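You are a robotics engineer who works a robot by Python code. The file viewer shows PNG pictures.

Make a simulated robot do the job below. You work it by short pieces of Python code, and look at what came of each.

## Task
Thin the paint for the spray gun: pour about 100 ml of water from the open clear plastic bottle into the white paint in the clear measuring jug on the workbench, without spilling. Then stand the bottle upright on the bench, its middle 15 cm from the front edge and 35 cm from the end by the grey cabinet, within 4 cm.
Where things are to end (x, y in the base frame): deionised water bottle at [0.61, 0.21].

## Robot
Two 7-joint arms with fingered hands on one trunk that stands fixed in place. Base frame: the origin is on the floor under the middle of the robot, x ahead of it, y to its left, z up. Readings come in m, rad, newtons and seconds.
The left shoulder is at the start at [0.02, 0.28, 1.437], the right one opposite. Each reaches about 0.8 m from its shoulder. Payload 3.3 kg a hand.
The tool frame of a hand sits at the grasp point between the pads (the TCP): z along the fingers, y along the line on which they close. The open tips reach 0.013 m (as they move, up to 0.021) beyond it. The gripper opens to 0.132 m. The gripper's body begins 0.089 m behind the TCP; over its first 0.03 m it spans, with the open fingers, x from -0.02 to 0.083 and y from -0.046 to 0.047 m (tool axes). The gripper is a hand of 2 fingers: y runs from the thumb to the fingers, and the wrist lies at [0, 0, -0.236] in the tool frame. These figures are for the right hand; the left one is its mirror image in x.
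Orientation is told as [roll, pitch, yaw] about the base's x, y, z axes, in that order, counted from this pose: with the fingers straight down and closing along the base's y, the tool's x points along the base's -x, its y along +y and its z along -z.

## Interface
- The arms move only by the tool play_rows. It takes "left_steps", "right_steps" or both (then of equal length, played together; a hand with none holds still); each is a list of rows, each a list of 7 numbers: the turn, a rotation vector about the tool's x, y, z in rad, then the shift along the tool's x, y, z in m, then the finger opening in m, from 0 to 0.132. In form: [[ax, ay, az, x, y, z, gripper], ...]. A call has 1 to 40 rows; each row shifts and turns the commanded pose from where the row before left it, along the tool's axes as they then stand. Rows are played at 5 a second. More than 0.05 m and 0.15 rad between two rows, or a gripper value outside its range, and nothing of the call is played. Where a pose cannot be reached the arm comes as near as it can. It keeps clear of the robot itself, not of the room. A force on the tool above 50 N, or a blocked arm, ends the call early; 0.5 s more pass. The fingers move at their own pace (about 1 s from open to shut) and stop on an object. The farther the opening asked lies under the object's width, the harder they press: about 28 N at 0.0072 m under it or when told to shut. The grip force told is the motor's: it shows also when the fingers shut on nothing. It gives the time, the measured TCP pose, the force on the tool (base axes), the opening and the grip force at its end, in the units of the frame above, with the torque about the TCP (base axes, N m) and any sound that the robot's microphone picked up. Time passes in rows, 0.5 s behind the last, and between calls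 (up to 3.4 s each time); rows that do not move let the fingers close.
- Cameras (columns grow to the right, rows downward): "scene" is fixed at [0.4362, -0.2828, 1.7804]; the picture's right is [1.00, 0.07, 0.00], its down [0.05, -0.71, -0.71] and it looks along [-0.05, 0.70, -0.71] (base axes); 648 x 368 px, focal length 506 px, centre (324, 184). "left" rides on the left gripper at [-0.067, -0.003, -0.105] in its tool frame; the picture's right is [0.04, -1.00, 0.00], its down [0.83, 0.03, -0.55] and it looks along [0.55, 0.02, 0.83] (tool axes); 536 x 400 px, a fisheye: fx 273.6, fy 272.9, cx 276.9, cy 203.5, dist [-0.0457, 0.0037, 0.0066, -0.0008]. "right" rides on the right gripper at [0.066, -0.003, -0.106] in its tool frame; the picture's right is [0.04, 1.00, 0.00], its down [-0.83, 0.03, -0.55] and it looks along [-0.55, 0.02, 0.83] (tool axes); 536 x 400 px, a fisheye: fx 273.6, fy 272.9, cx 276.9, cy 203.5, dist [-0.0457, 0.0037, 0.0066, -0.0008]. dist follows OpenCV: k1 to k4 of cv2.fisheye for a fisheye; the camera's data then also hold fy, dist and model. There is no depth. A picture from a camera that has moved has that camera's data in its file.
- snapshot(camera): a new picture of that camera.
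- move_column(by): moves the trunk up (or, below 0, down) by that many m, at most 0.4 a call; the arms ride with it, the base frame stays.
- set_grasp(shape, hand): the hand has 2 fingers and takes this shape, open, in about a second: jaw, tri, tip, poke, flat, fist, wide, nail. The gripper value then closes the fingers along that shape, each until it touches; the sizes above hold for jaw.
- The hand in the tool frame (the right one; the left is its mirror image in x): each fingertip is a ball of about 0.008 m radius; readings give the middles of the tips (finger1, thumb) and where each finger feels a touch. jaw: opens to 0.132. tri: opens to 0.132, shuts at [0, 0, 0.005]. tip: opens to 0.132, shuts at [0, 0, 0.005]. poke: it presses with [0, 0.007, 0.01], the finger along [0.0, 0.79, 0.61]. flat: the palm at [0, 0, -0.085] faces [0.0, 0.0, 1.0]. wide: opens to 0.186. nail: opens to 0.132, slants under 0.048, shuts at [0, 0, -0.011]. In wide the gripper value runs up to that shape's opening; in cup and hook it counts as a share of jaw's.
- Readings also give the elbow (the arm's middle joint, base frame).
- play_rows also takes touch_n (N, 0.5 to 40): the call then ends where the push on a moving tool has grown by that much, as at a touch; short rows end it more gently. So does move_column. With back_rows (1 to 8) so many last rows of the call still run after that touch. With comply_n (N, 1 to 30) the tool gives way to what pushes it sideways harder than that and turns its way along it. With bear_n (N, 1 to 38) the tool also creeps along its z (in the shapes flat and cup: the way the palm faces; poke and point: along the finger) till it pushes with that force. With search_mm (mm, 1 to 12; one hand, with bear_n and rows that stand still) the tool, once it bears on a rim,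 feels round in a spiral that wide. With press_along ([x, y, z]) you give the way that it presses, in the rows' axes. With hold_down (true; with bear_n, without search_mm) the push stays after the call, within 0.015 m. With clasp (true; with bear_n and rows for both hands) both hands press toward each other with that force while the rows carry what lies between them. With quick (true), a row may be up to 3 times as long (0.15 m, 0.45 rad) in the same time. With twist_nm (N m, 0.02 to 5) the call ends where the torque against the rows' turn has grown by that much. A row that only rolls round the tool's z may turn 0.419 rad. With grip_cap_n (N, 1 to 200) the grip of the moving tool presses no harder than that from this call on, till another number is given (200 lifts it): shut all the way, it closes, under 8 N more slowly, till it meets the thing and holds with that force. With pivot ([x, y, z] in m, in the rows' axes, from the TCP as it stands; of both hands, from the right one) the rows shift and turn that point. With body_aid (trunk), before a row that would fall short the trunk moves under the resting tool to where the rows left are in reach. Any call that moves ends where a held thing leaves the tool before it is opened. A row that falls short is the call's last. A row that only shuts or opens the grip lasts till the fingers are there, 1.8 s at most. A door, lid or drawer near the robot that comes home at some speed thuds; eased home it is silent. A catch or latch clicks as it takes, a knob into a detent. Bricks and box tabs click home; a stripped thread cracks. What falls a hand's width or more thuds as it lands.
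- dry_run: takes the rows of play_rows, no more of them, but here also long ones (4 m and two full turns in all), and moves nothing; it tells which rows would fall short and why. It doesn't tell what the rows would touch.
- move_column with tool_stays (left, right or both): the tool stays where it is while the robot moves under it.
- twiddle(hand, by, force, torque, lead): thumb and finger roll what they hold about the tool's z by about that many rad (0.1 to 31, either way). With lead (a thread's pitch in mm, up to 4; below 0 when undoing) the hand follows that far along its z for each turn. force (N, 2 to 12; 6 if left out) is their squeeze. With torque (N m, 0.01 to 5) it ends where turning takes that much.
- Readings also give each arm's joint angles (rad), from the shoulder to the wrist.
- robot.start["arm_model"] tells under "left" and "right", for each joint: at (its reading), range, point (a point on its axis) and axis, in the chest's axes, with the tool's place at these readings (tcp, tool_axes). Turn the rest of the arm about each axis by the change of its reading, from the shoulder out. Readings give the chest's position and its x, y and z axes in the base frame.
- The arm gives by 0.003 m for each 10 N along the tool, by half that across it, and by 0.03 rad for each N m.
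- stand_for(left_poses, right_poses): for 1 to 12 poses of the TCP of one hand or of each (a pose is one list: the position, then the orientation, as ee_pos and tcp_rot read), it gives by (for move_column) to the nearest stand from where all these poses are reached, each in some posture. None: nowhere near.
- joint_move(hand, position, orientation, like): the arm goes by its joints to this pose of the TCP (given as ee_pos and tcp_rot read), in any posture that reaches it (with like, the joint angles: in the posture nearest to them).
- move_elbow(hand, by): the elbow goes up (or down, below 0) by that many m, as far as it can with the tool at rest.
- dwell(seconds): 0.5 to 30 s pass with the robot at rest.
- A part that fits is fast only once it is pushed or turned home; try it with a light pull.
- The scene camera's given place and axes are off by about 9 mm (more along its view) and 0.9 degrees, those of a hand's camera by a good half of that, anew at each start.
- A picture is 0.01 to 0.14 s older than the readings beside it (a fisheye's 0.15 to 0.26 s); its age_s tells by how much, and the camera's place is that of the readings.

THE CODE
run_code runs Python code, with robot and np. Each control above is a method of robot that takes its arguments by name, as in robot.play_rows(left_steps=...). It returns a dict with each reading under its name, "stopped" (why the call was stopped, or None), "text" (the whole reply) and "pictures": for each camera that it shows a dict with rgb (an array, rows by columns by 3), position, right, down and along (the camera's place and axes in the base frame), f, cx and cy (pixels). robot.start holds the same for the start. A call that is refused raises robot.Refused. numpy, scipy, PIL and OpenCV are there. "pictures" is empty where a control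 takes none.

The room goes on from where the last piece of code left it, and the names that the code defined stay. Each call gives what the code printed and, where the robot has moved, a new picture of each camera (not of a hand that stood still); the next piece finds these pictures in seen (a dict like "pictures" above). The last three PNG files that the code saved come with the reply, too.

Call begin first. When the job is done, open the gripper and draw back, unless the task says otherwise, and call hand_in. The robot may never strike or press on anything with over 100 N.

Request:
begin()

```text
The code runs in /workdir/runs/start0.
clock: 0.0
left_ee_pos: [0.3055, 0.3623, 1.3142]
left_tcp_rot: [-0.003, 0.001, 0.001]
left_force: [0.0, 0.7, 0.2]
left_ft_torque: [-0.05, 0.01, 0.01]
left_gripper_width: 0.1319
left_grasp_force: 0.0
left_shape: jaw
left_fingertips: [[0.001, 0.0738, 0.0041], [0.0, -0.0747, 0.0049]]
left_joint angles: [-0.335, 2.382, 0.623, 2.115, -1.225, 0.698, -2.073]
left_elbow: [0.1171, 0.4705, 1.6358]
right_ee_pos: [0.2839, 0.0193, 1.433]
right_tcp_rot: [-0.002, -0.001, -0.001]
right_force: [0.0, -0.7, 0.6]
right_ft_torque: [-0.02, -0.03, 0.01]
right_gripper_width: 0.1319
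right_grasp_force: 0.0
right_shape: jaw
right_fingertips: [[-0.0002, 0.0735, 0.0048], [0.0004, -0.0734, 0.0046]]
right_joint angles: [2.737, -0.311, -1.953, 1.227, -1.239, 1.29, 1.538]
right_elbow: [0.1343, -0.1681, 1.6806]
trunk travel left (down, up): [-0.718, 0.043]
chest position: [0.0036, 0.0042, 1.4356]
chest axes: [[1.0, 0.0, -0.0028], [0.0, 1.0, -0.002], [0.0028, 0.002, 1.0]]
at 0 s; pictures: scene, right, left
```

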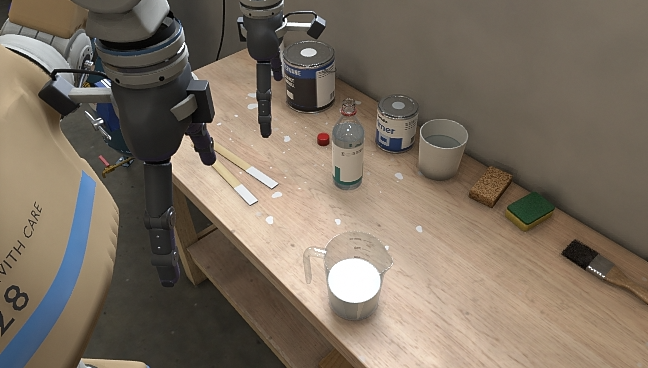

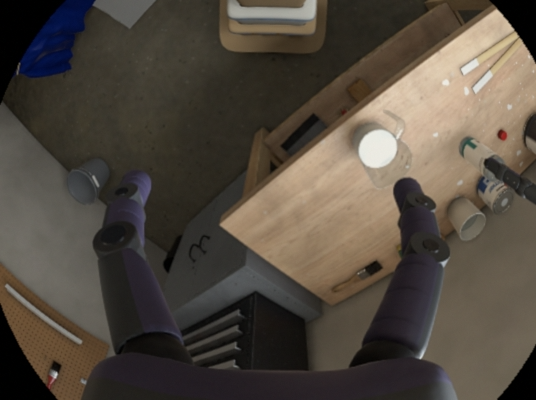

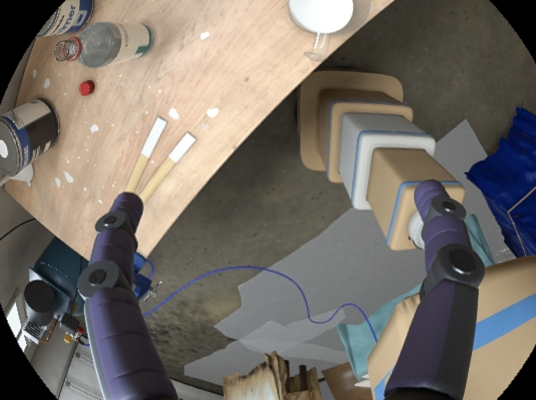

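```python
import numpy as np, cv2, json
from PIL import Image
s=robot.start
print(s.keys())
for k,p in s['pictures'].items():
    print(k,{a:(b if a!='rgb' else b.shape) for a,b in p.items()})
print(json.dumps(s['arm_model']))
def big(p,name,sc=2,crop=None):
    im=p['rgb']
    if crop: im=im[crop[1]:crop[3],crop[0]:crop[2]]
    Image.fromarray(im).resize((int(im.shape[1]*sc),int(im.shape[0]*sc)),Image.LANCZOS).save(name)
big(s['pictures']['scene'],'a.png',2.5)
big(s['pictures']['right'],'b.png',2.5)
big(s['pictures']['left'],'c.png',2.5)
```

```text
dict_keys(['stopped', 'text', 'clock', 'left_ee_pos', 'left_tcp_rot', 'left_force', 'left_ft_torque', 'left_gripper_width', 'left_grasp_force', 'left_shape', 'left_fingertips', 'left_joint angles', 'left_elbow', 'right_ee_pos', 'right_tcp_rot', 'right_force', 'right_ft_torque', 'right_gripper_width', 'right_grasp_force', 'right_shape', 'right_fingertips', 'right_joint angles', 'right_elbow', 'trunk travel left (down, up)', 'chest position', 'chest axes', 'pictures', 'arm_model'])
scene {'position': array([ 0.4362, -0.2828,  1.7804]), 'right': array([0.9978, 0.0661, 0.    ]), 'down': array([ 0.0469, -0.7072, -0.7054]), 'along': array([-0.0466,  0.7039, -0.7088]), 'f': 505.5, 'cx': 324.0, 'cy': 184.0, 'age_s': 0.08, 'rgb': (368, 648, 3)}
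right {'position': array([0.2174, 0.0175, 1.5384]), 'right': array([-0.0417,  0.9992, -0.0017]), 'down': array([0.8341, 0.0358, 0.5505]), 'along': array([ 0.5501,  0.0214, -0.8348]), 'f': 273.6, 'cx': 276.9, 'cy': 203.5, 'fy': 272.9, 'dist': array([-0.0457,  0.0037,  0.0066, -0.0008]), 'model': 'fisheye', 'age_s': 0.219, 'rgb': (400, 536, 3)}
left {'position': array([0.3718, 0.3592, 1.4211]), 'right': array([-3.990e-02, -9.992e-01,  2.000e-04]), 'down': array([-0.8331,  0.0334,  0.5521]), 'along': array([-0.5516,  0.022 , -0.8338]), 'f': 273.6, 'cx': 276.9, 'cy': 203.5, 'fy': 272.9, 'dist': array([-0.0457,  0.0037,  0.0066, -0.0008]), 'model': 'fisheye', 'age_s': 0.231, 'rgb': (400, 536, 3)}
{"left": {"at": [-0.33528, 2.38255, 0.62361, 2.11551, -1.22557, 0.69743, -2.07293], "range": [[-1.15192, 2.96706], [-0.40143, 2.56563], [-2.56563, 2.56563], [0.03491, 2.51327], [-1.46608, 1.46608], [-2.00713, 2.00713], [-3.00197, 3.00197]], "point": [[0.0164, 0.2112, 0.0014], [0.0164, 0.2773, 0.0015], [0.0371, 0.3373, 0.0615], [0.1109, 0.4653, 0.2048], [0.2577, 0.3334, 0.1719], [0.2977, 0.3556, 0.1179], [0.298, 0.3557, 0.0629]], "axis": [[0.0, -1.0, -0.002], [0.9451, 0.0007, -0.3267], [-0.237, -0.6869, -0.687], [0.3694, 0.5904, -0.7176], [-0.6683, -0.3678, -0.6466], [-0.4825, 0.8759, 0.0005], [-0.0047, -0.0031, 1.0]], "slides": [false, false, false, false, false, false, false], "tcp": [0.2988, 0.3563, -0.1184], "tool_axes": [[-1.0, -0.0013, -0.0047], [-0.0014, 1.0, 0.0031], [0.0047, 0.0031, -1.0]]}, "right": {"at": [2.73685, -0.31084, -1.95337, 1.22627, -1.23936, 1.29032, 1.53694], "range": [[-1.15192, 2.96706], [-0.40143, 2.56563], [-2.56563, 2.56563], [0.03491, 2.51327], [-1.46608, 1.46608], [-2.00713, 2.00713], [-3.00197, 3.00197]], "point": [[0.0164, -0.2171, 0.0005], [0.0164, -0.2832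, 0.0004], [0.049, -0.2566, 0.077], [0.1316, -0.1696, 0.2442], [0.2075, 0.0152, 0.2545], [0.2756, 0.013, 0.2352], [0.2758, 0.0132, 0.1802]], "axis": [[0.0, -1.0, -0.002], [0.9202, 0.0008, -0.3916], [0.3728, 0.3041, 0.8767], [-0.8983, 0.3549, 0.2589], [0.2724, -0.0123, 0.9621], [0.0336, 0.9994, 0.0033], [0.0045, 0.0031, -1.0]], "slides": [false, false, false, false, false, false, false], "tcp": [0.2767, 0.0137, -0.0012], "tool_axes": [[-1.0, -0.0002, -0.0045], [-0.0002, 1.0, 0.0031], [0.0045, 0.0031, -1.0]]}}
at 0 s; pictures: a.png, b.png, c.png
```

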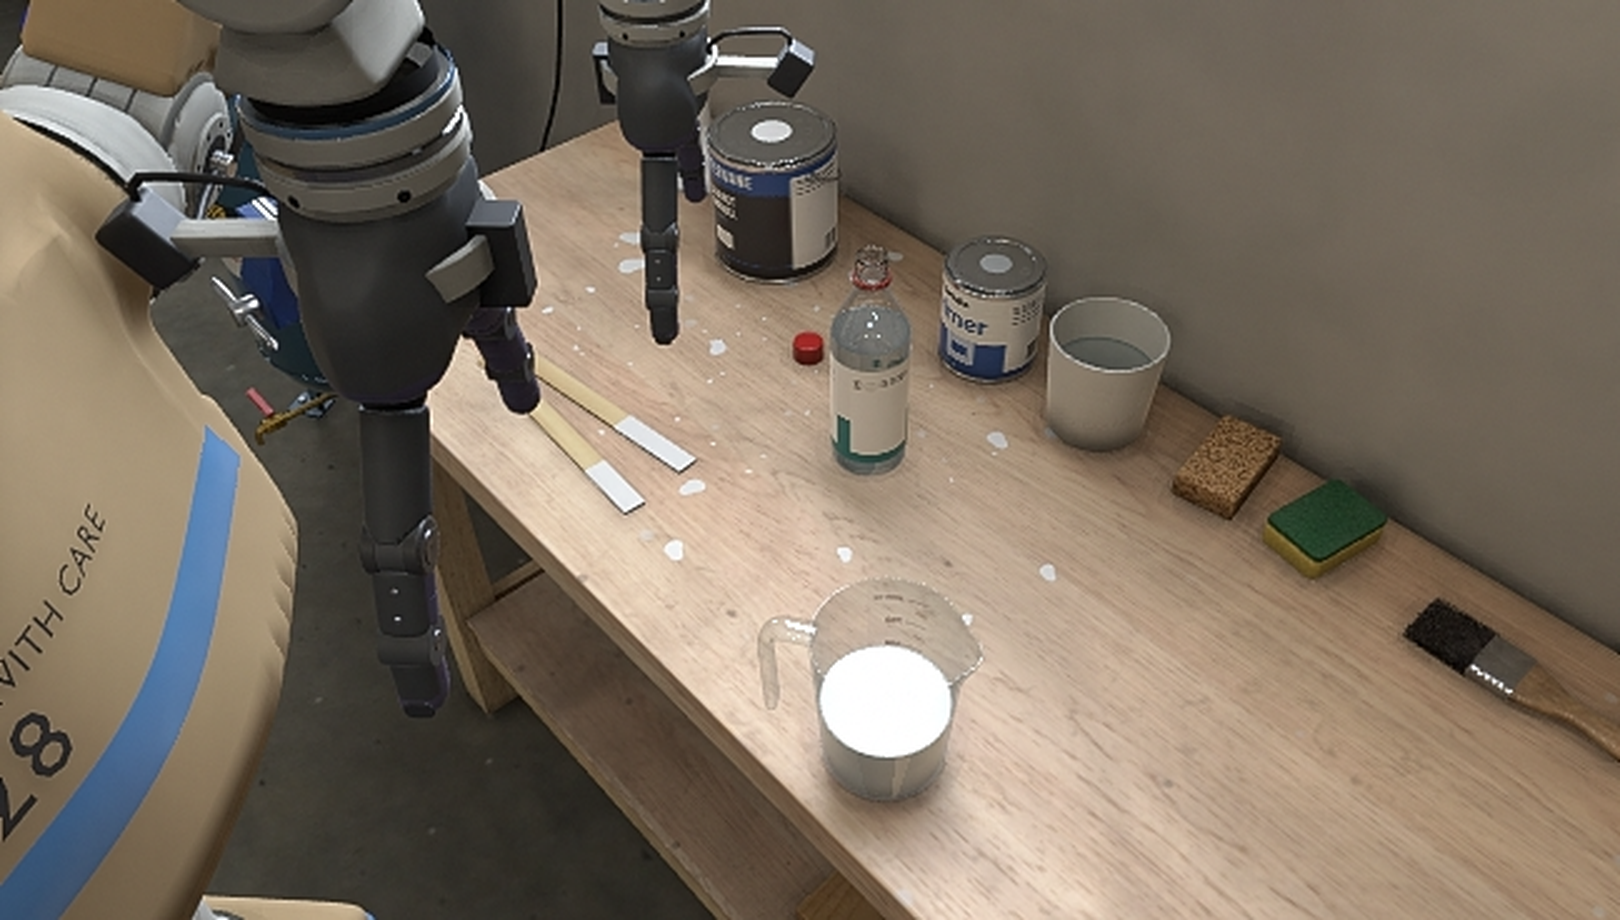

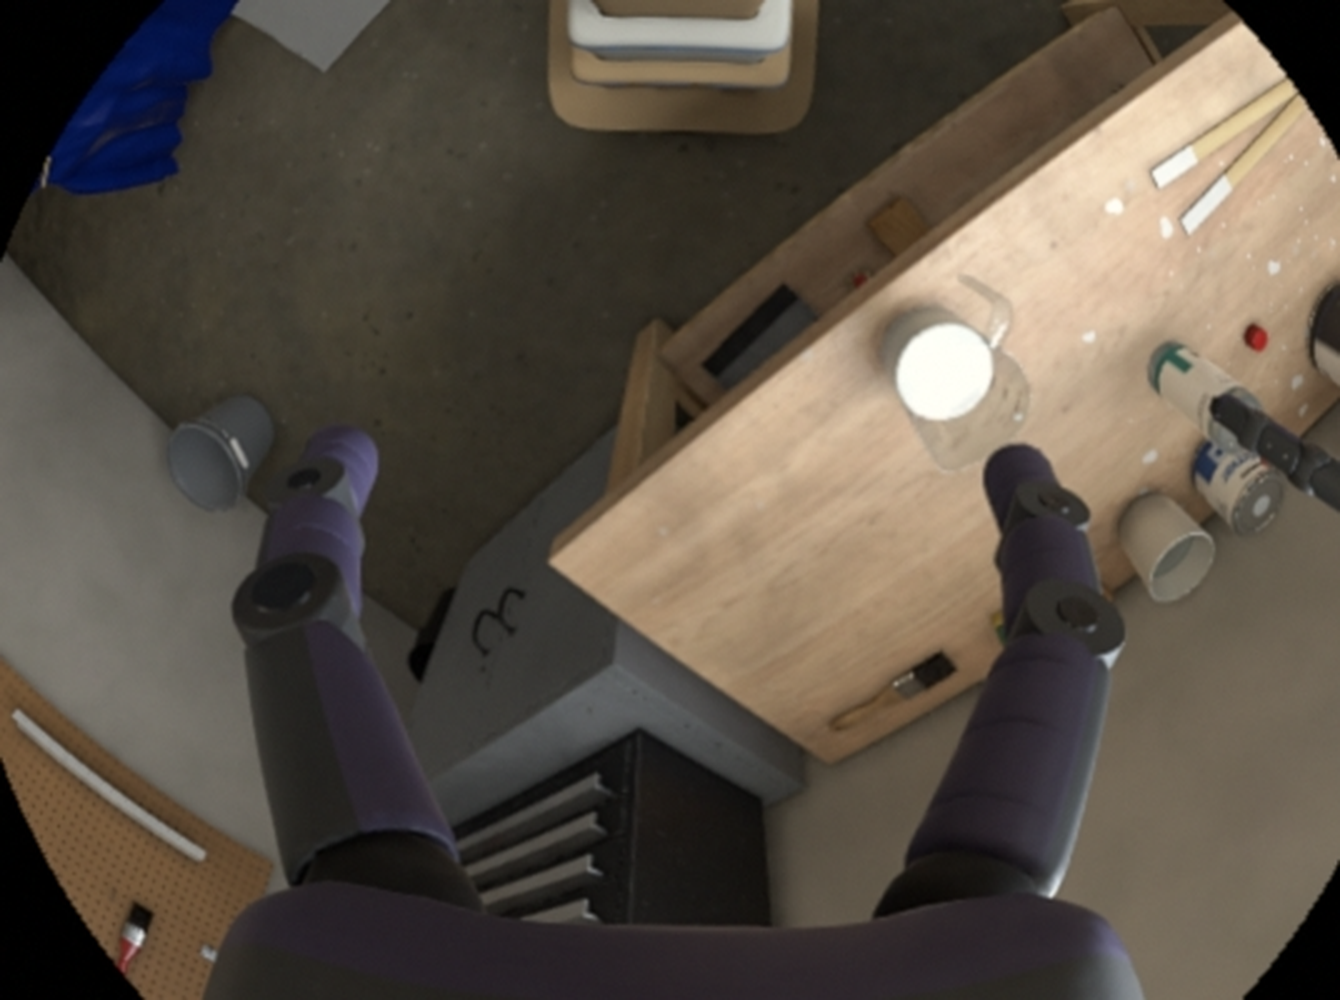

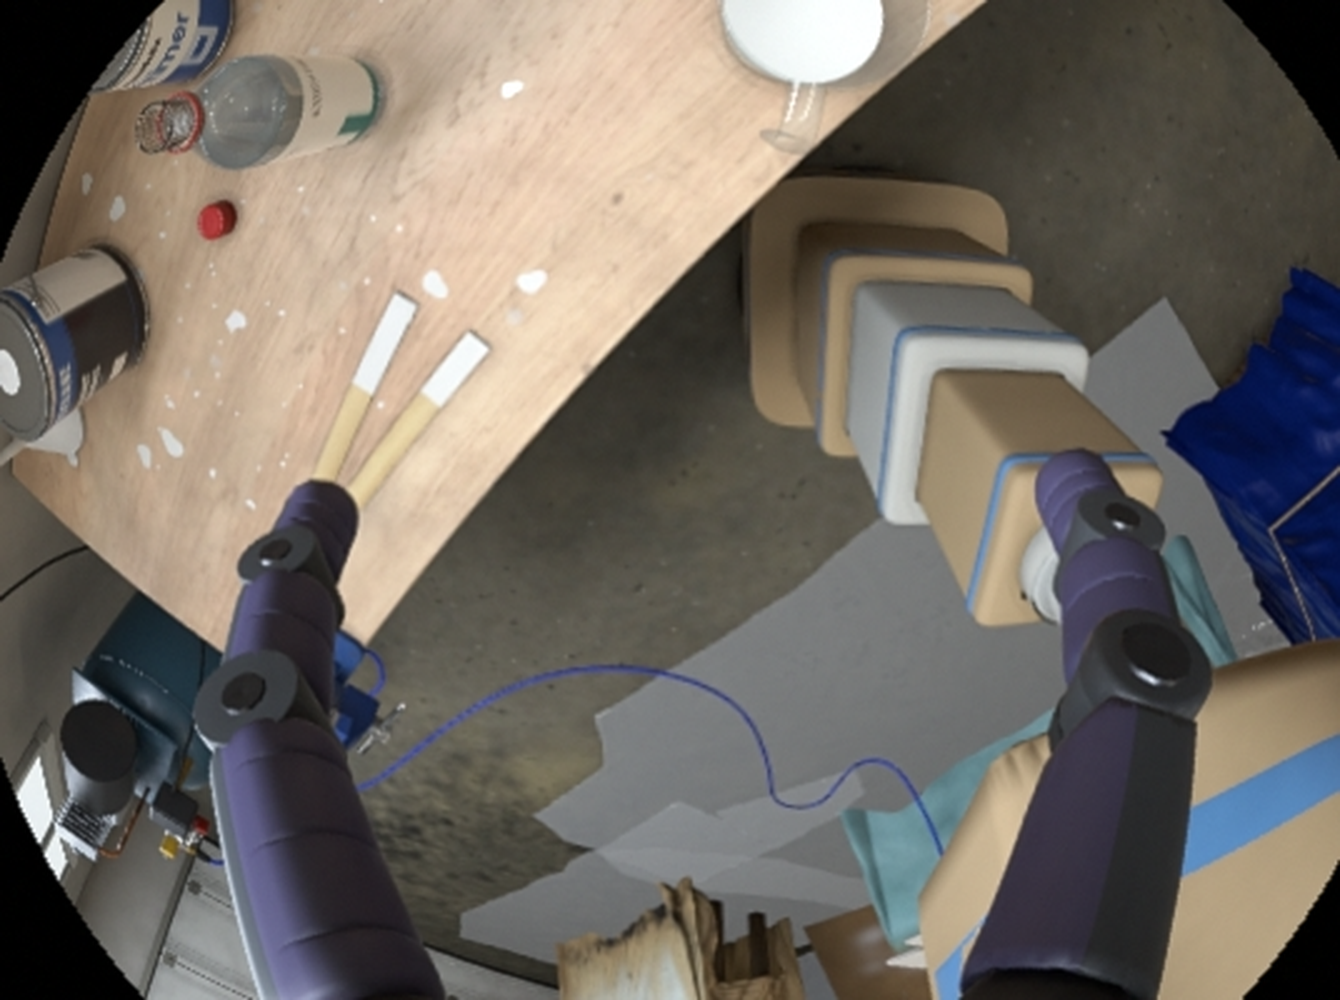

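```python
from scipy.spatial.transform import Rotation as Rot
def ray(p,u,v):
    if 'dist' in p:
        K=np.array([[p['f'],0,p['cx']],[0,p['fy'],p['cy']],[0,0,1]])
        x=(u-p['cx'])/p['f']; y=(v-p['cy'])/p['fy']
        td=np.hypot(x,y); t=td; k=p['dist']
        for i in range(30):
            t=td/(1+k[0]*t**2+k[1]*t**4+k[2]*t**6+k[3]*t**8)
        d=np.array([np.sin(t)*x/max(td,1e-9),np.sin(t)*y/max(td,1e-9),np.cos(t)])
    else:
        d=np.array([(u-p['cx'])/p['f'],(v-p['cy'])/p['f'],1])
    w=d[0]*p['right']+d[1]*p['down']+d[2]*p['along']
    return np.array(p['position']),w/np.linalg.norm(w)
def proj(p,X):
    X=np.atleast_2d(X)-p['position']
    x=X@p['right'];y=X@p['down'];z=X@p['along']
    if 'dist' in p:
        r=np.hypot(x,y);t=np.arctan2(r,z);k=p['dist']
        td=t*(1+k[0]*t**2+k[1]*t**4+k[2]*t**6+k[3]*t**8)
        return np.c_[p['cx']+p['f']*td*x/r,p['cy']+p['fy']*td*y/r]
    return np.c_[p['cx']+p['f']*x/z,p['cy']+p['f']*y/z]
def tri(rs):
    A=np.zeros((3,3));b=np.zeros(3)
    for o,d in rs:
        M=np.eye(3)-np.outer(d,d);A+=M;b+=M@o
    X=np.linalg.solve(A,b)
    return X,[round(float(np.linalg.norm(np.cross(X-o,d))),4) for o,d in rs]
def onz(r,z):
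    o,d=r; return o+d*(z-o[2])/d[2]
P0=s['pictures']
def r25(c,X,Y,P=P0,sc=2.5): return ray(P[c],(X+.5)/sc-.5,(Y+.5)/sc-.5)
F={'cap':dict(scene=(808,343),right=(1256,337),left=(214,220)),
'A':dict(scene=(844,554),right=(1089,337),left=(512,89)),
'B':dict(scene=(674,549),right=(1115,206),left=(532,281)),
'C':dict(scene=(692,487),right=(1166,227),left=(434,284)),
'D':dict(scene=(717,347),right=(1274,267),left=(236,321)),
'E':dict(scene=(997,440),right=(1150,457)),
'paint':dict(scene=(885,700),right=(944,371),left=(802,14)),
'btop':dict(scene=(872,256),left=(150,127)),
'bred':dict(scene=(872,279),left=(186,122)),
}
np.set_printoptions(precision=4,suppress=True)
for k,f in F.items():
    print(k,*tri([r25(c,*v) for c,v in f.items()]))
```

```text
cap [0.3573 0.8616 0.8138] [0.008, 0.0104, 0.0025]
A [0.4108 0.5064 0.8488] [0.0096, 0.009, 0.0011]
B [0.2421 0.5035 0.8506] [0.0108, 0.0079, 0.0047]
C [0.2472 0.601  0.8359] [0.0097, 0.0073, 0.0049]
D [0.2431 0.8658 0.8054] [0.0054, 0.0068, 0.008]
E [0.5685 0.6863 0.8367] [0.0089, 0.0089]
paint [0.4498 0.2833 0.9337] [0.0115, 0.0111, 0.0013]
btop [0.4325 0.6696 1.0944] [0.004, 0.004]
bred [0.4312 0.659  1.0739] [0.001, 0.001]
at 0 s; pictures: none, as the robot has not moved
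```

```python
R0=np.diag([-1.,1,-1])
def rpy2R(r): return Rot.from_euler('xyz',r).as_matrix()@R0
def R2rpy(R): return Rot.from_matrix(R@R0.T).as_euler('xyz')
last=s
def pose(h,r=None):
    r=r or last
    return np.array(r[h+'_ee_pos']),rpy2R(r[h+'_tcp_rot'])
def rows_path(p0,Ra,poses,g):
    rows=[];p=p0;R=Ra
    for (q,Q) in poses:
        rows.append(list(Rot.from_matrix(R.T@Q).as_rotvec())+list(R.T@(q-p))+[g])
        p,R=q,Q
    return [[float(x) for x in r] for r in rows]
def interp(p0,Ra,p1,Rb,ds=0.03,da=0.1,n=None,smooth=False):
    rv=Rot.from_matrix(Ra.T@Rb).as_rotvec()
    k=1.6 if smooth else 1
    n=n or max(1,int(np.ceil(k*max(np.linalg.norm(p1-p0)/ds,np.linalg.norm(rv)/da))))
    ts=np.arange(1,n+1)/n
    if smooth: ts=(1-np.cos(np.pi*ts))/2
    return [(p0+(p1-p0)*t,Ra@Rot.from_rotvec(rv*t).as_matrix()) for t in ts]
G={'left':0.132,'right':0.132}
def side(h,yaw,down=0,roll=0):
    # tool z at yaw, pitched down; camera on top; roll about tool z
    yaw,down,roll=np.radians([yaw,down,roll])
    z=np.array([np.cos(yaw)*np.cos(down),np.sin(yaw)*np.cos(down),-np.sin(down)])
    up=np.array([np.cos(yaw)*np.sin(down),np.sin(yaw)*np.sin(down),np.cos(down)])
    x=up if h=='right' else -up
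    return np.c_[x,np.cross(z,x),z]@Rot.from_rotvec([0,0,roll]).as_matrix()
def show(r,h):
    print(h,'pos',r[h+'_ee_pos'],'rot',r[h+'_tcp_rot'],'F',r[h+'_force'],'T',r[h+'_ft_torque'],'w',r[h+'_gripper_width'],'gf',r[h+'_grasp_force'],'q',r[h+'_joint angles'],'el',r[h+'_elbow'],'stop',r['stopped'])
def go(h,p1,Rb=None,ds=0.03,da=0.1,dry=False,smooth=False,n=None,quiet=False,**kw):
    global last
    p0,Ra=pose(h)
    if Rb is None: Rb=Ra
    rows=rows_path(p0,Ra,interp(p0,Ra,np.array(p1,float),Rb,ds,da,n,smooth),G[h])
    if dry:
        r=robot.dry_run(**{h+'_steps':rows[:40]}); print(r['text']); return r
    for i in range(0,len(rows),40):
        last=robot.play_rows(**{h+'_steps':rows[i:i+40]},**kw)
        if last['stopped']: break
    if not quiet:
        show(last,h)
        p,R=pose(h); print('  err',p-p1,np.linalg.norm(Rot.from_matrix(R.T@Rb).as_rotvec()).round(4))
    return last
# arm model
AM=s['arm_model']
def fk(h,q,chest=None,cax=None):
    m=AM[h];T=np.eye(4);pts=[];axs=[]
    for i in range(7):
        a=np.array(m['axis'][i]);a=a/np.linalg.norm(a);pt=np.array(m['point'][i])
        pts.append(T[:3,:3]@pt+T[:3,3]);axs.append(T[:3,:3]@a)
        Ri=Rot.from_rotvec(a*(q[i]-m['at'][i])).as_matrix()
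        Ti=np.eye(4);Ti[:3,:3]=Ri;Ti[:3,3]=pt-Ri@pt
        T=T@Ti
    p=T[:3,:3]@np.array(m['tcp'])+T[:3,3]
    R=T[:3,:3]@np.array(m['tool_axes']).T
    if chest is None: chest=np.array(last['chest position'])
    return p+chest,R,np.array(pts)+chest,np.array(axs)
for h in ('left','right'):
    p,R,pts,axs=fk(h,s[h+'_joint angles']);print(p,R2rpy(R));print(pts)
from scipy.optimize import least_squares
def ik(h,p,R,q0,chest=None,w=0.002):
    rg=np.array(AM[h]['range'])
    def f(q):
        pp,RR,_,_=fk(h,q,chest)
        return np.r_[pp-p,0.3*Rot.from_matrix(RR@R.T).as_rotvec(),w*(q-q0)]
    q0=np.clip(np.array(q0),rg[:,0]+.06,rg[:,1]-.06)
    o=least_squares(f,q0,bounds=(rg[:,0]+.05,rg[:,1]-.05))
    return o.x,np.linalg.norm(o.fun[:6])
go('left',[0.36,0.58,1.25],side('left',35,40),dry=True)
go('right',[0.40,0.12,1.22],side('right',60,40),dry=True)
```

```text
[0.3024 0.3604 1.3172] [ 0.0019 -0.0046  0.0019]
[[0.02   0.2154 1.437 ]
 [0.02   0.2815 1.4371]
 [0.0407 0.3415 1.4971]
 [0.1144 0.4696 1.6403]
 [0.2613 0.3379 1.6075]
 [0.3014 0.36   1.5535]
 [0.3016 0.3601 1.4985]]
[0.2802 0.0179 1.4342] [ 0.0025 -0.0046  0.0001]
[[ 0.02   -0.2129  1.4361]
 [ 0.02   -0.279   1.436 ]
 [ 0.0526 -0.2524  1.5126]
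 [ 0.1351 -0.1654  1.6798]
 [ 0.2109  0.0195  1.69  ]
 [ 0.279   0.0173  1.6706]
 [ 0.2792  0.0175  1.6156]]
every row is in reach
left fingertips at the last pose, as now bent (base frame): [[0.319, 0.641, 1.249], [0.405, 0.519, 1.248]]
right hand would fall short: row 18, 19, 20, 21, 23 (row 18: joint 5, 7 at its end (1 is at the shoulder); short by 0.005 m and 0.052 rad; another posture of the arm reaches the last pose; with body_aid the robot looks for a place from which the rows are in reach)
right fingertips at the last pose, as now bent (base frame): [[0.464, 0.086, 1.217], [0.336, 0.16, 1.217]]
at 0 s; pictures: scene
```

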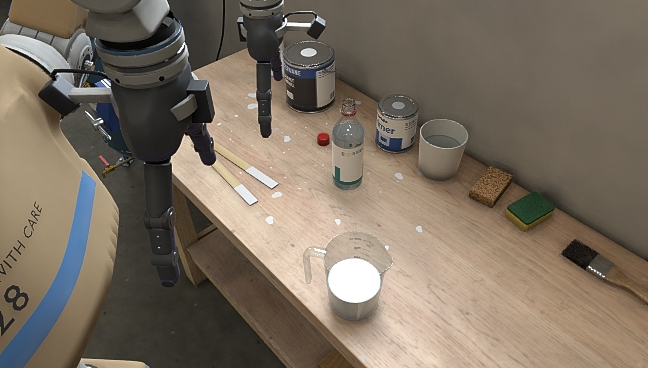

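```python
rng=np.random.default_rng(0)
def sols(h,p,R,cz=1.4356,n=25,pr=True):
    rg=np.array(AM[h]['range']);out=[];chest=np.array([0.0036,0.0042,cz])
    for i in range(n):
        q,e=ik(h,np.array(p),R,rng.uniform(rg[:,0],rg[:,1]),chest,w=0.0005)
        if e<0.002:
            m=np.min(np.minimum(q-rg[:,0],rg[:,1]-q))
            out.append((m,q,fk(h,q,chest)[2][3]))
    out.sort(key=lambda x:-x[0])
    if pr:
        for m,q,e in out[:6]: print('  m%.2f'%m,q.round(2),'el',e.round(2))
    return out
for nm,h,p,R,cz in [('grasp','left',[0.43,0.67,0.98],side('left',35,0),1.3),
  ('pour0','left',[0.45,0.44,1.1],side('left',10,0),1.3),
  ('pour90','left',[0.45,0.42,1.1],side('left',10,0,90),1.3),
  ('place+45','left',[0.61,0.21,0.98],side('left',40,0),1.3),
  ('place-60','left',[0.61,0.21,0.98],side('left',-65,0),1.2),
  ('Rview','right',[0.36,0.08,1.1],side('right',60,0),1.3),
  ('Rplace','right',[0.61,0.21,0.98],side('right',45,0),1.2)]:
    print(nm);sols(h,p,R,cz,n=14)
```

```text
grasp
  m0.87 [-0.17  0.46  0.27  1.4   0.34  0.03  2.1 ] el [0.   0.42 1.04]
  m0.85 [-0.17  0.45  0.3   1.4   0.32  0.03  2.09] el [0.   0.42 1.04]
  m0.59 [-0.01  0.19  0.75  1.41 -0.14  0.06  1.71] el [0.04 0.36 1.02]
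  m0.39 [ 0.55 -0.01  1.73  1.29 -0.95 -0.28  0.97] el [0.17 0.31 1.05]
  m0.05 [ 0.95  0.18  2.52  1.17 -1.29 -0.85  0.45] el [0.24 0.35 1.12]
  m0.05 [ 0.91  1.04 -2.46  1.15  1.32 -1.   -2.95] el [0.14 0.52 1.18]
pour0
  m0.31 [-0.32  0.25  0.33  2.2  -0.08 -0.37  1.94] el [-0.04  0.36  1.03]
  m0.12 [ 0.09 -0.29  1.01  2.18 -0.93 -0.44  1.75] el [0.06 0.22 1.02]
  m0.05 [ 0.61  1.24 -1.68  2.15  1.41 -0.53  2.25] el [0.09 0.55 1.2 ]
  m0.05 [ 0.22 -0.35  1.18  2.17 -1.1  -0.47  1.72] el [0.09 0.21 1.03]
  m0.05 [ 0.62  1.24 -1.69  2.15  1.42 -0.53  2.25] el [0.09 0.55 1.2 ]
  m0.05 [ 1.7  -0.09  2.52  2.2   0.36 -1.96 -1.27] el [0.31 0.27 1.32]
pour90
  m0.29 [-0.28  0.1   0.37  2.23 -0.18 -0.4   0.26] el [-0.03  0.32  1.02]
  m0.28 [-0.34  0.33  0.16  2.23  0.12 -0.4   0.32] el [-0.04  0.38  1.03]
  m0.10 [ 0.38  1.17 -1.38  2.19  1.36 -0.52  0.54] el [0.08 0.54 1.17]
  m0.05 [ 0.48  1.17 -1.52  2.18  1.42 -0.53  0.55] el [0.09 0.54 1.18]
  m0.05 [ 0.48  1.17 -1.52  2.18  1.42 -0.53  0.55] el [0.09 0.54 1.18]
place+45
place-60
  m0.40 [ 1.12  0.47 -1.27  0.43 -0.31  1.19  2.46] el [0.27 0.39 1.09]
  m0.35 [ 1.13  0.45 -1.26  0.38 -0.38  1.21  2.4 ] el [0.27 0.38 1.09]
  m0.30 [ 1.15  0.42 -1.26  0.33 -0.42  1.23  2.36] el [0.28 0.38 1.1 ]
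  m0.28 [ 1.15  0.42 -1.26  0.32 -0.43  1.24  2.35] el [0.28 0.38 1.1 ]
  m0.25 [ 1.16  0.4  -1.26  0.29 -0.45  1.26  2.34] el [0.28 0.37 1.1 ]
  m0.15 [ 1.1   0.16  1.75  0.18 -0.46 -1.52 -0.01] el [0.27 0.36 1.07]
Rview
  m0.46 [ 0.04  0.09 -0.54  2.05 -0.54 -0.37  1.89] el [ 0.06 -0.29  1.01]
  m0.45 [ 0.64  0.47 -1.44  2.06  0.3  -0.34  2.2 ] el [ 0.19 -0.39  1.08]
  m0.45 [ 0.19  0.26 -0.79  2.06 -0.27 -0.34  1.99] el [ 0.09 -0.33  1.02]
  m0.45 [ 0.43  0.42 -1.15  2.06  0.06 -0.33  2.11] el [ 0.15 -0.37  1.05]
  m0.05 [-0.11 -0.35 -0.09  2.02 -1.09 -0.49  1.7 ] el [ 0.02 -0.18  1.03]
Rplace
at 0 s; pictures: none, as the robot has not moved
```

```python
views=[('scene',P0['scene'],None),('left',P0['left'],pose('left',s)),('right',P0['right'],pose('right',s))]
def jm(h,p,R,q0):
    global last
    q,e=ik(h,np.array(p),R,np.array(q0));print('ik',q.round(2),e)
    last=robot.joint_move(hand=h,position=[float(x) for x in p],orientation=[float(x) for x in R2rpy(R)],like=[float(x) for x in q])
    show(last,h);print(last['text'][:300])
try:
    jm('right',[0.40,-0.02,1.27],side('right',45,20),[0.43,0.42,-1.15,2.06,0.06,-0.33,2.11])
except robot.Refused as e: print('refused',e)
try:
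    jm('left',[0.40,0.52,1.27],side('left',30,20),[0.1,0.7,-0.3,1.8,0.6,0.03,2.1])
except robot.Refused as e: print('refused',e)
```

```text
ik [ 0.43  0.18 -0.35  2.37 -1.3  -0.95  2.95] 0.004173026582234995
refused it found no way there; nothing moved
ik [-0.31  1.43 -0.35  2.46  1.09 -1.24  2.27] 0.00045357585487462037
left pos [0.4029, 0.524, 1.2692] rot [-0.008, -1.222, 0.53] F [0.3, 0.3, 0.0] T [0.01, -0.01, 0.02] w 0.1319 gf 0.1 q [-0.34, 1.553, -0.379, 2.466, 1.084, -1.236, 2.417] el [0.037, 0.5698, 1.4127] stop None
clock: 4.5
left_ee_pos: [0.4029, 0.524, 1.2692]
left_tcp_rot: [-0.008, -1.222, 0.53]
left_force: [0.3, 0.3, 0.0]
left_ft_torque: [0.01, -0.01, 0.02]
left_gripper_width: 0.1319
left_grasp_force: 0.1
left_shape: jaw
left_fingertips: [[0.001, 0.0738, 0.0041], [0.0, -0.0747, 0.0049]]
left_joint angles:
at 4 s; pictures: scene, left
```

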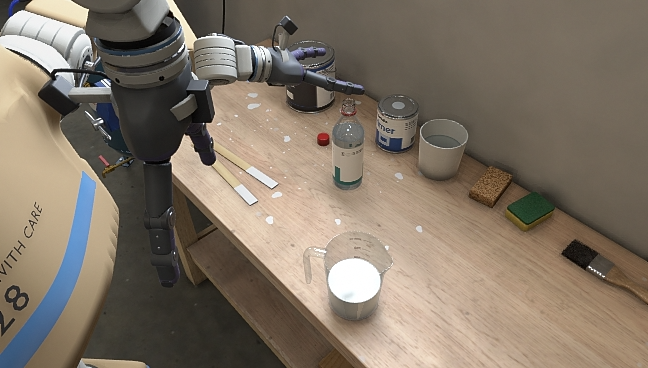

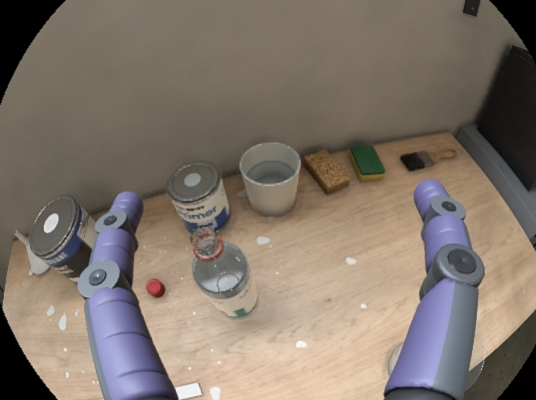

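```python
views.append(('left',seen['left'],pose('left')))
big(seen['left'],'l1.png',2.5)
for p,R in [([0.50,-0.05,1.22],side('right',35,20))]:
    o=sols('right',p,R,last['chest position'][2],n=20)
try:
    jm('right',p,R,o[0][1])
except robot.Refused as e: print('refused',e)
```

```text
m0.49 [ 0.43  0.32 -0.56  2.03 -0.49 -0.86  2.37] el [ 0.16 -0.36  1.19]
  m0.44 [ 0.28  0.04 -0.25  2.02 -0.69 -0.93  2.12] el [ 0.13 -0.28  1.16]
  m0.31 [ 0.24 -0.09 -0.13  2.01 -0.77 -0.96  2.02] el [ 0.12 -0.25  1.16]
  m0.26 [ 0.23 -0.14 -0.08  2.01 -0.8  -0.97  1.97] el [ 0.11 -0.23  1.16]
  m0.05 [ 0.2  -0.35  0.1   2.   -0.91 -1.03  1.79] el [ 0.1  -0.18  1.17]
  m0.05 [ 1.82  0.37 -2.52  2.03  0.47 -0.86 -2.91] el [ 0.29 -0.37  1.48]
ik [ 0.43  0.32 -0.56  2.02 -0.49 -0.86  2.37] 1.4066934376613775e-07
right pos [0.5003, -0.0501, 1.2206] rot [-0.003, 1.225, -2.534] F [-0.5, 0.1, -0.9] T [-0.04, -0.01, -0.02] w 0.132 gf 0.0 q [0.445, 0.353, -0.599, 2.046, -0.457, -0.862, 2.395] el [0.162, -0.3667, 1.1936] stop None
clock: 9.1
left_ee_pos: [0.4023, 0.5221, 1.2691]
left_tcp_rot: [0.0, -1.221, 0.522]
left_force: [-0.6, -0.3, -0.3]
left_ft_torque: [0.02, 0.0, 0.03]
left_gripper_width: 0.1319
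left_grasp_force: 0.1
left_shape: jaw
left_fingertips: [[0.001, 0.0738, 0.0041], [0.0, -0.0747, 0.0049]]
left_joint angles:
at 9 s; pictures: scene, right, l1.png
```

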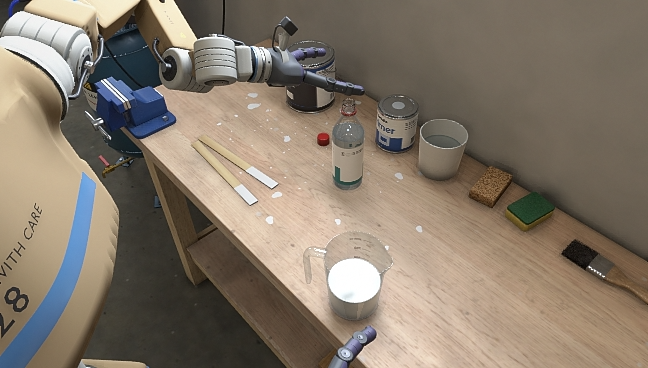

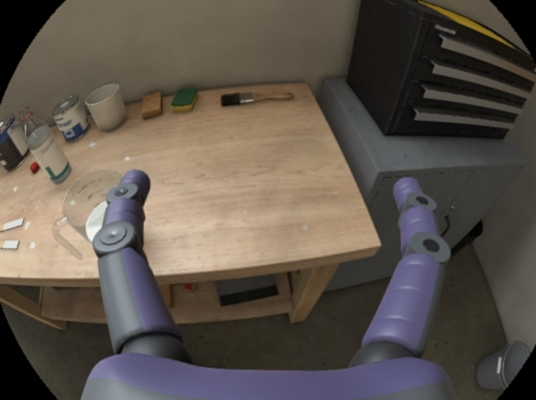

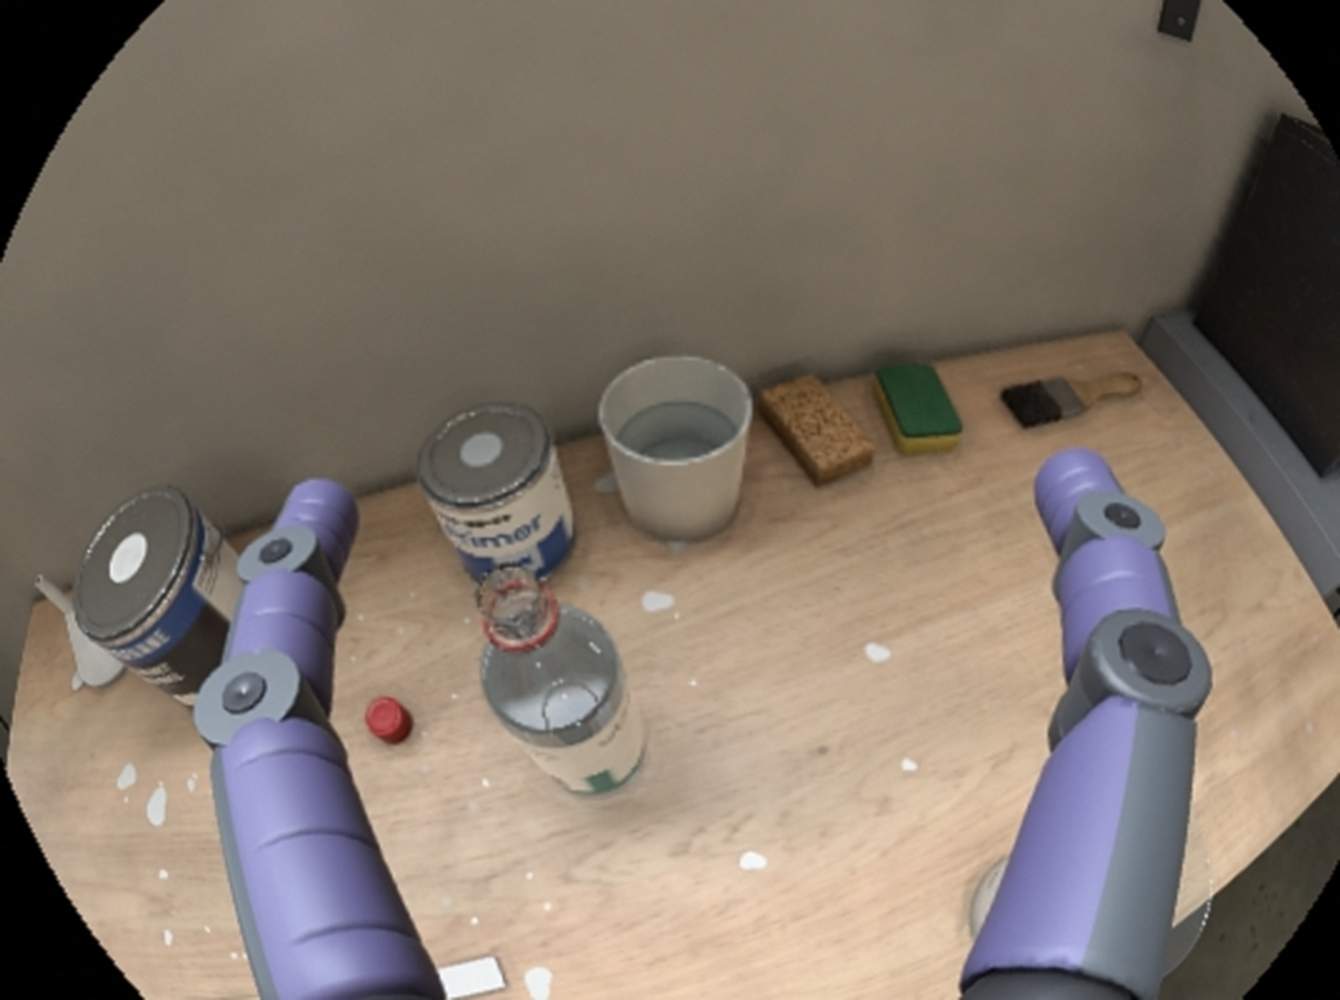

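```python
views.append(('right',seen['right'],pose('right')))
views.append(('scene',seen['scene'],None))
def snap(c,add=True):
    r=robot.snapshot(camera=c);p=r['pictures'][c]
    if add: views.append((c,p,pose(c) if c!='scene' else None))
    return p
go('right',[0.47,0.10,1.15],side('right',80,10),dry=True)
go('left',[0.36,0.52,1.14],side('left',50,5),dry=True)
```

```text
every row is in reach
right fingertips at the last pose, as now bent (base frame): [[0.543, 0.092, 1.148], [0.398, 0.118, 1.148]]
left hand would fall short: row 1, 2, 3 (row 1: the arm can't take that pose from this posture; short by 0.025 m and 0.087 rad; another posture of the arm reaches the last pose; with body_aid the robot looks for a place from which the rows are in reach)
left fingertips at the last pose, as now bent (base frame): [[0.304, 0.569, 1.14], [0.418, 0.474, 1.14]]
at 9 s; pictures: scene
```

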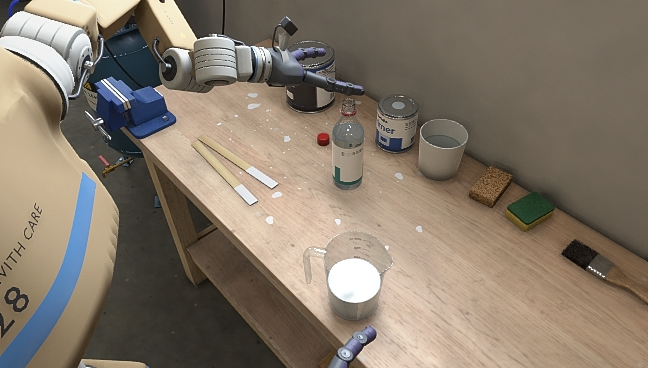

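```python
go('right',[0.47,0.10,1.15],side('right',80,10))
big(snap('right'),'r2.png',2.5)
go('left',[0.40,0.52,1.19],side('left',35,10))
snap('left')
go('left',[0.35,0.53,1.13],side('left',50,5))
big(snap('left'),'l2.png',2.5)
```

```text
right pos [0.4719, 0.102, 1.149] rot [-0.036, 1.395, -1.782] F [0.2, 0.6, 0.3] T [0.05, 0.0, 0.03] w 0.132 gf 0.1 q [0.775, 0.113, -0.815, 1.052, -0.775, 0.244, 2.007] el [0.2401, -0.2943, 1.2379] stop None
  err [ 0.0019  0.002  -0.001 ] 0.0065
left pos [0.3979, 0.5188, 1.1934] rot [0.013, -1.39, 0.599] F [-0.2, -0.2, 0.0] T [0.01, 0.04, -0.02] w 0.1319 gf 0.1 q [-0.274, 0.703, -0.349, 2.239, 1.197, -0.695, 1.669] el [-0.0146, 0.4614, 1.2103] stop None
  err [-0.0021 -0.0012  0.0034] 0.0067
left pos [0.3479, 0.5282, 1.1296] rot [-0.047, -1.481, 0.917] F [-0.9, -0.4, 0.3] T [0.01, 0.03, -0.02] w 0.1319 gf 0.0 q [-0.312, 0.291, -0.262, 1.984, 1.208, -0.271, 1.614] el [-0.04, 0.3592, 1.1612] stop None
  err [-0.0021 -0.0018 -0.0004] 0.0055
at 15 s; pictures: scene, right, left, r2.png, l2.png
```

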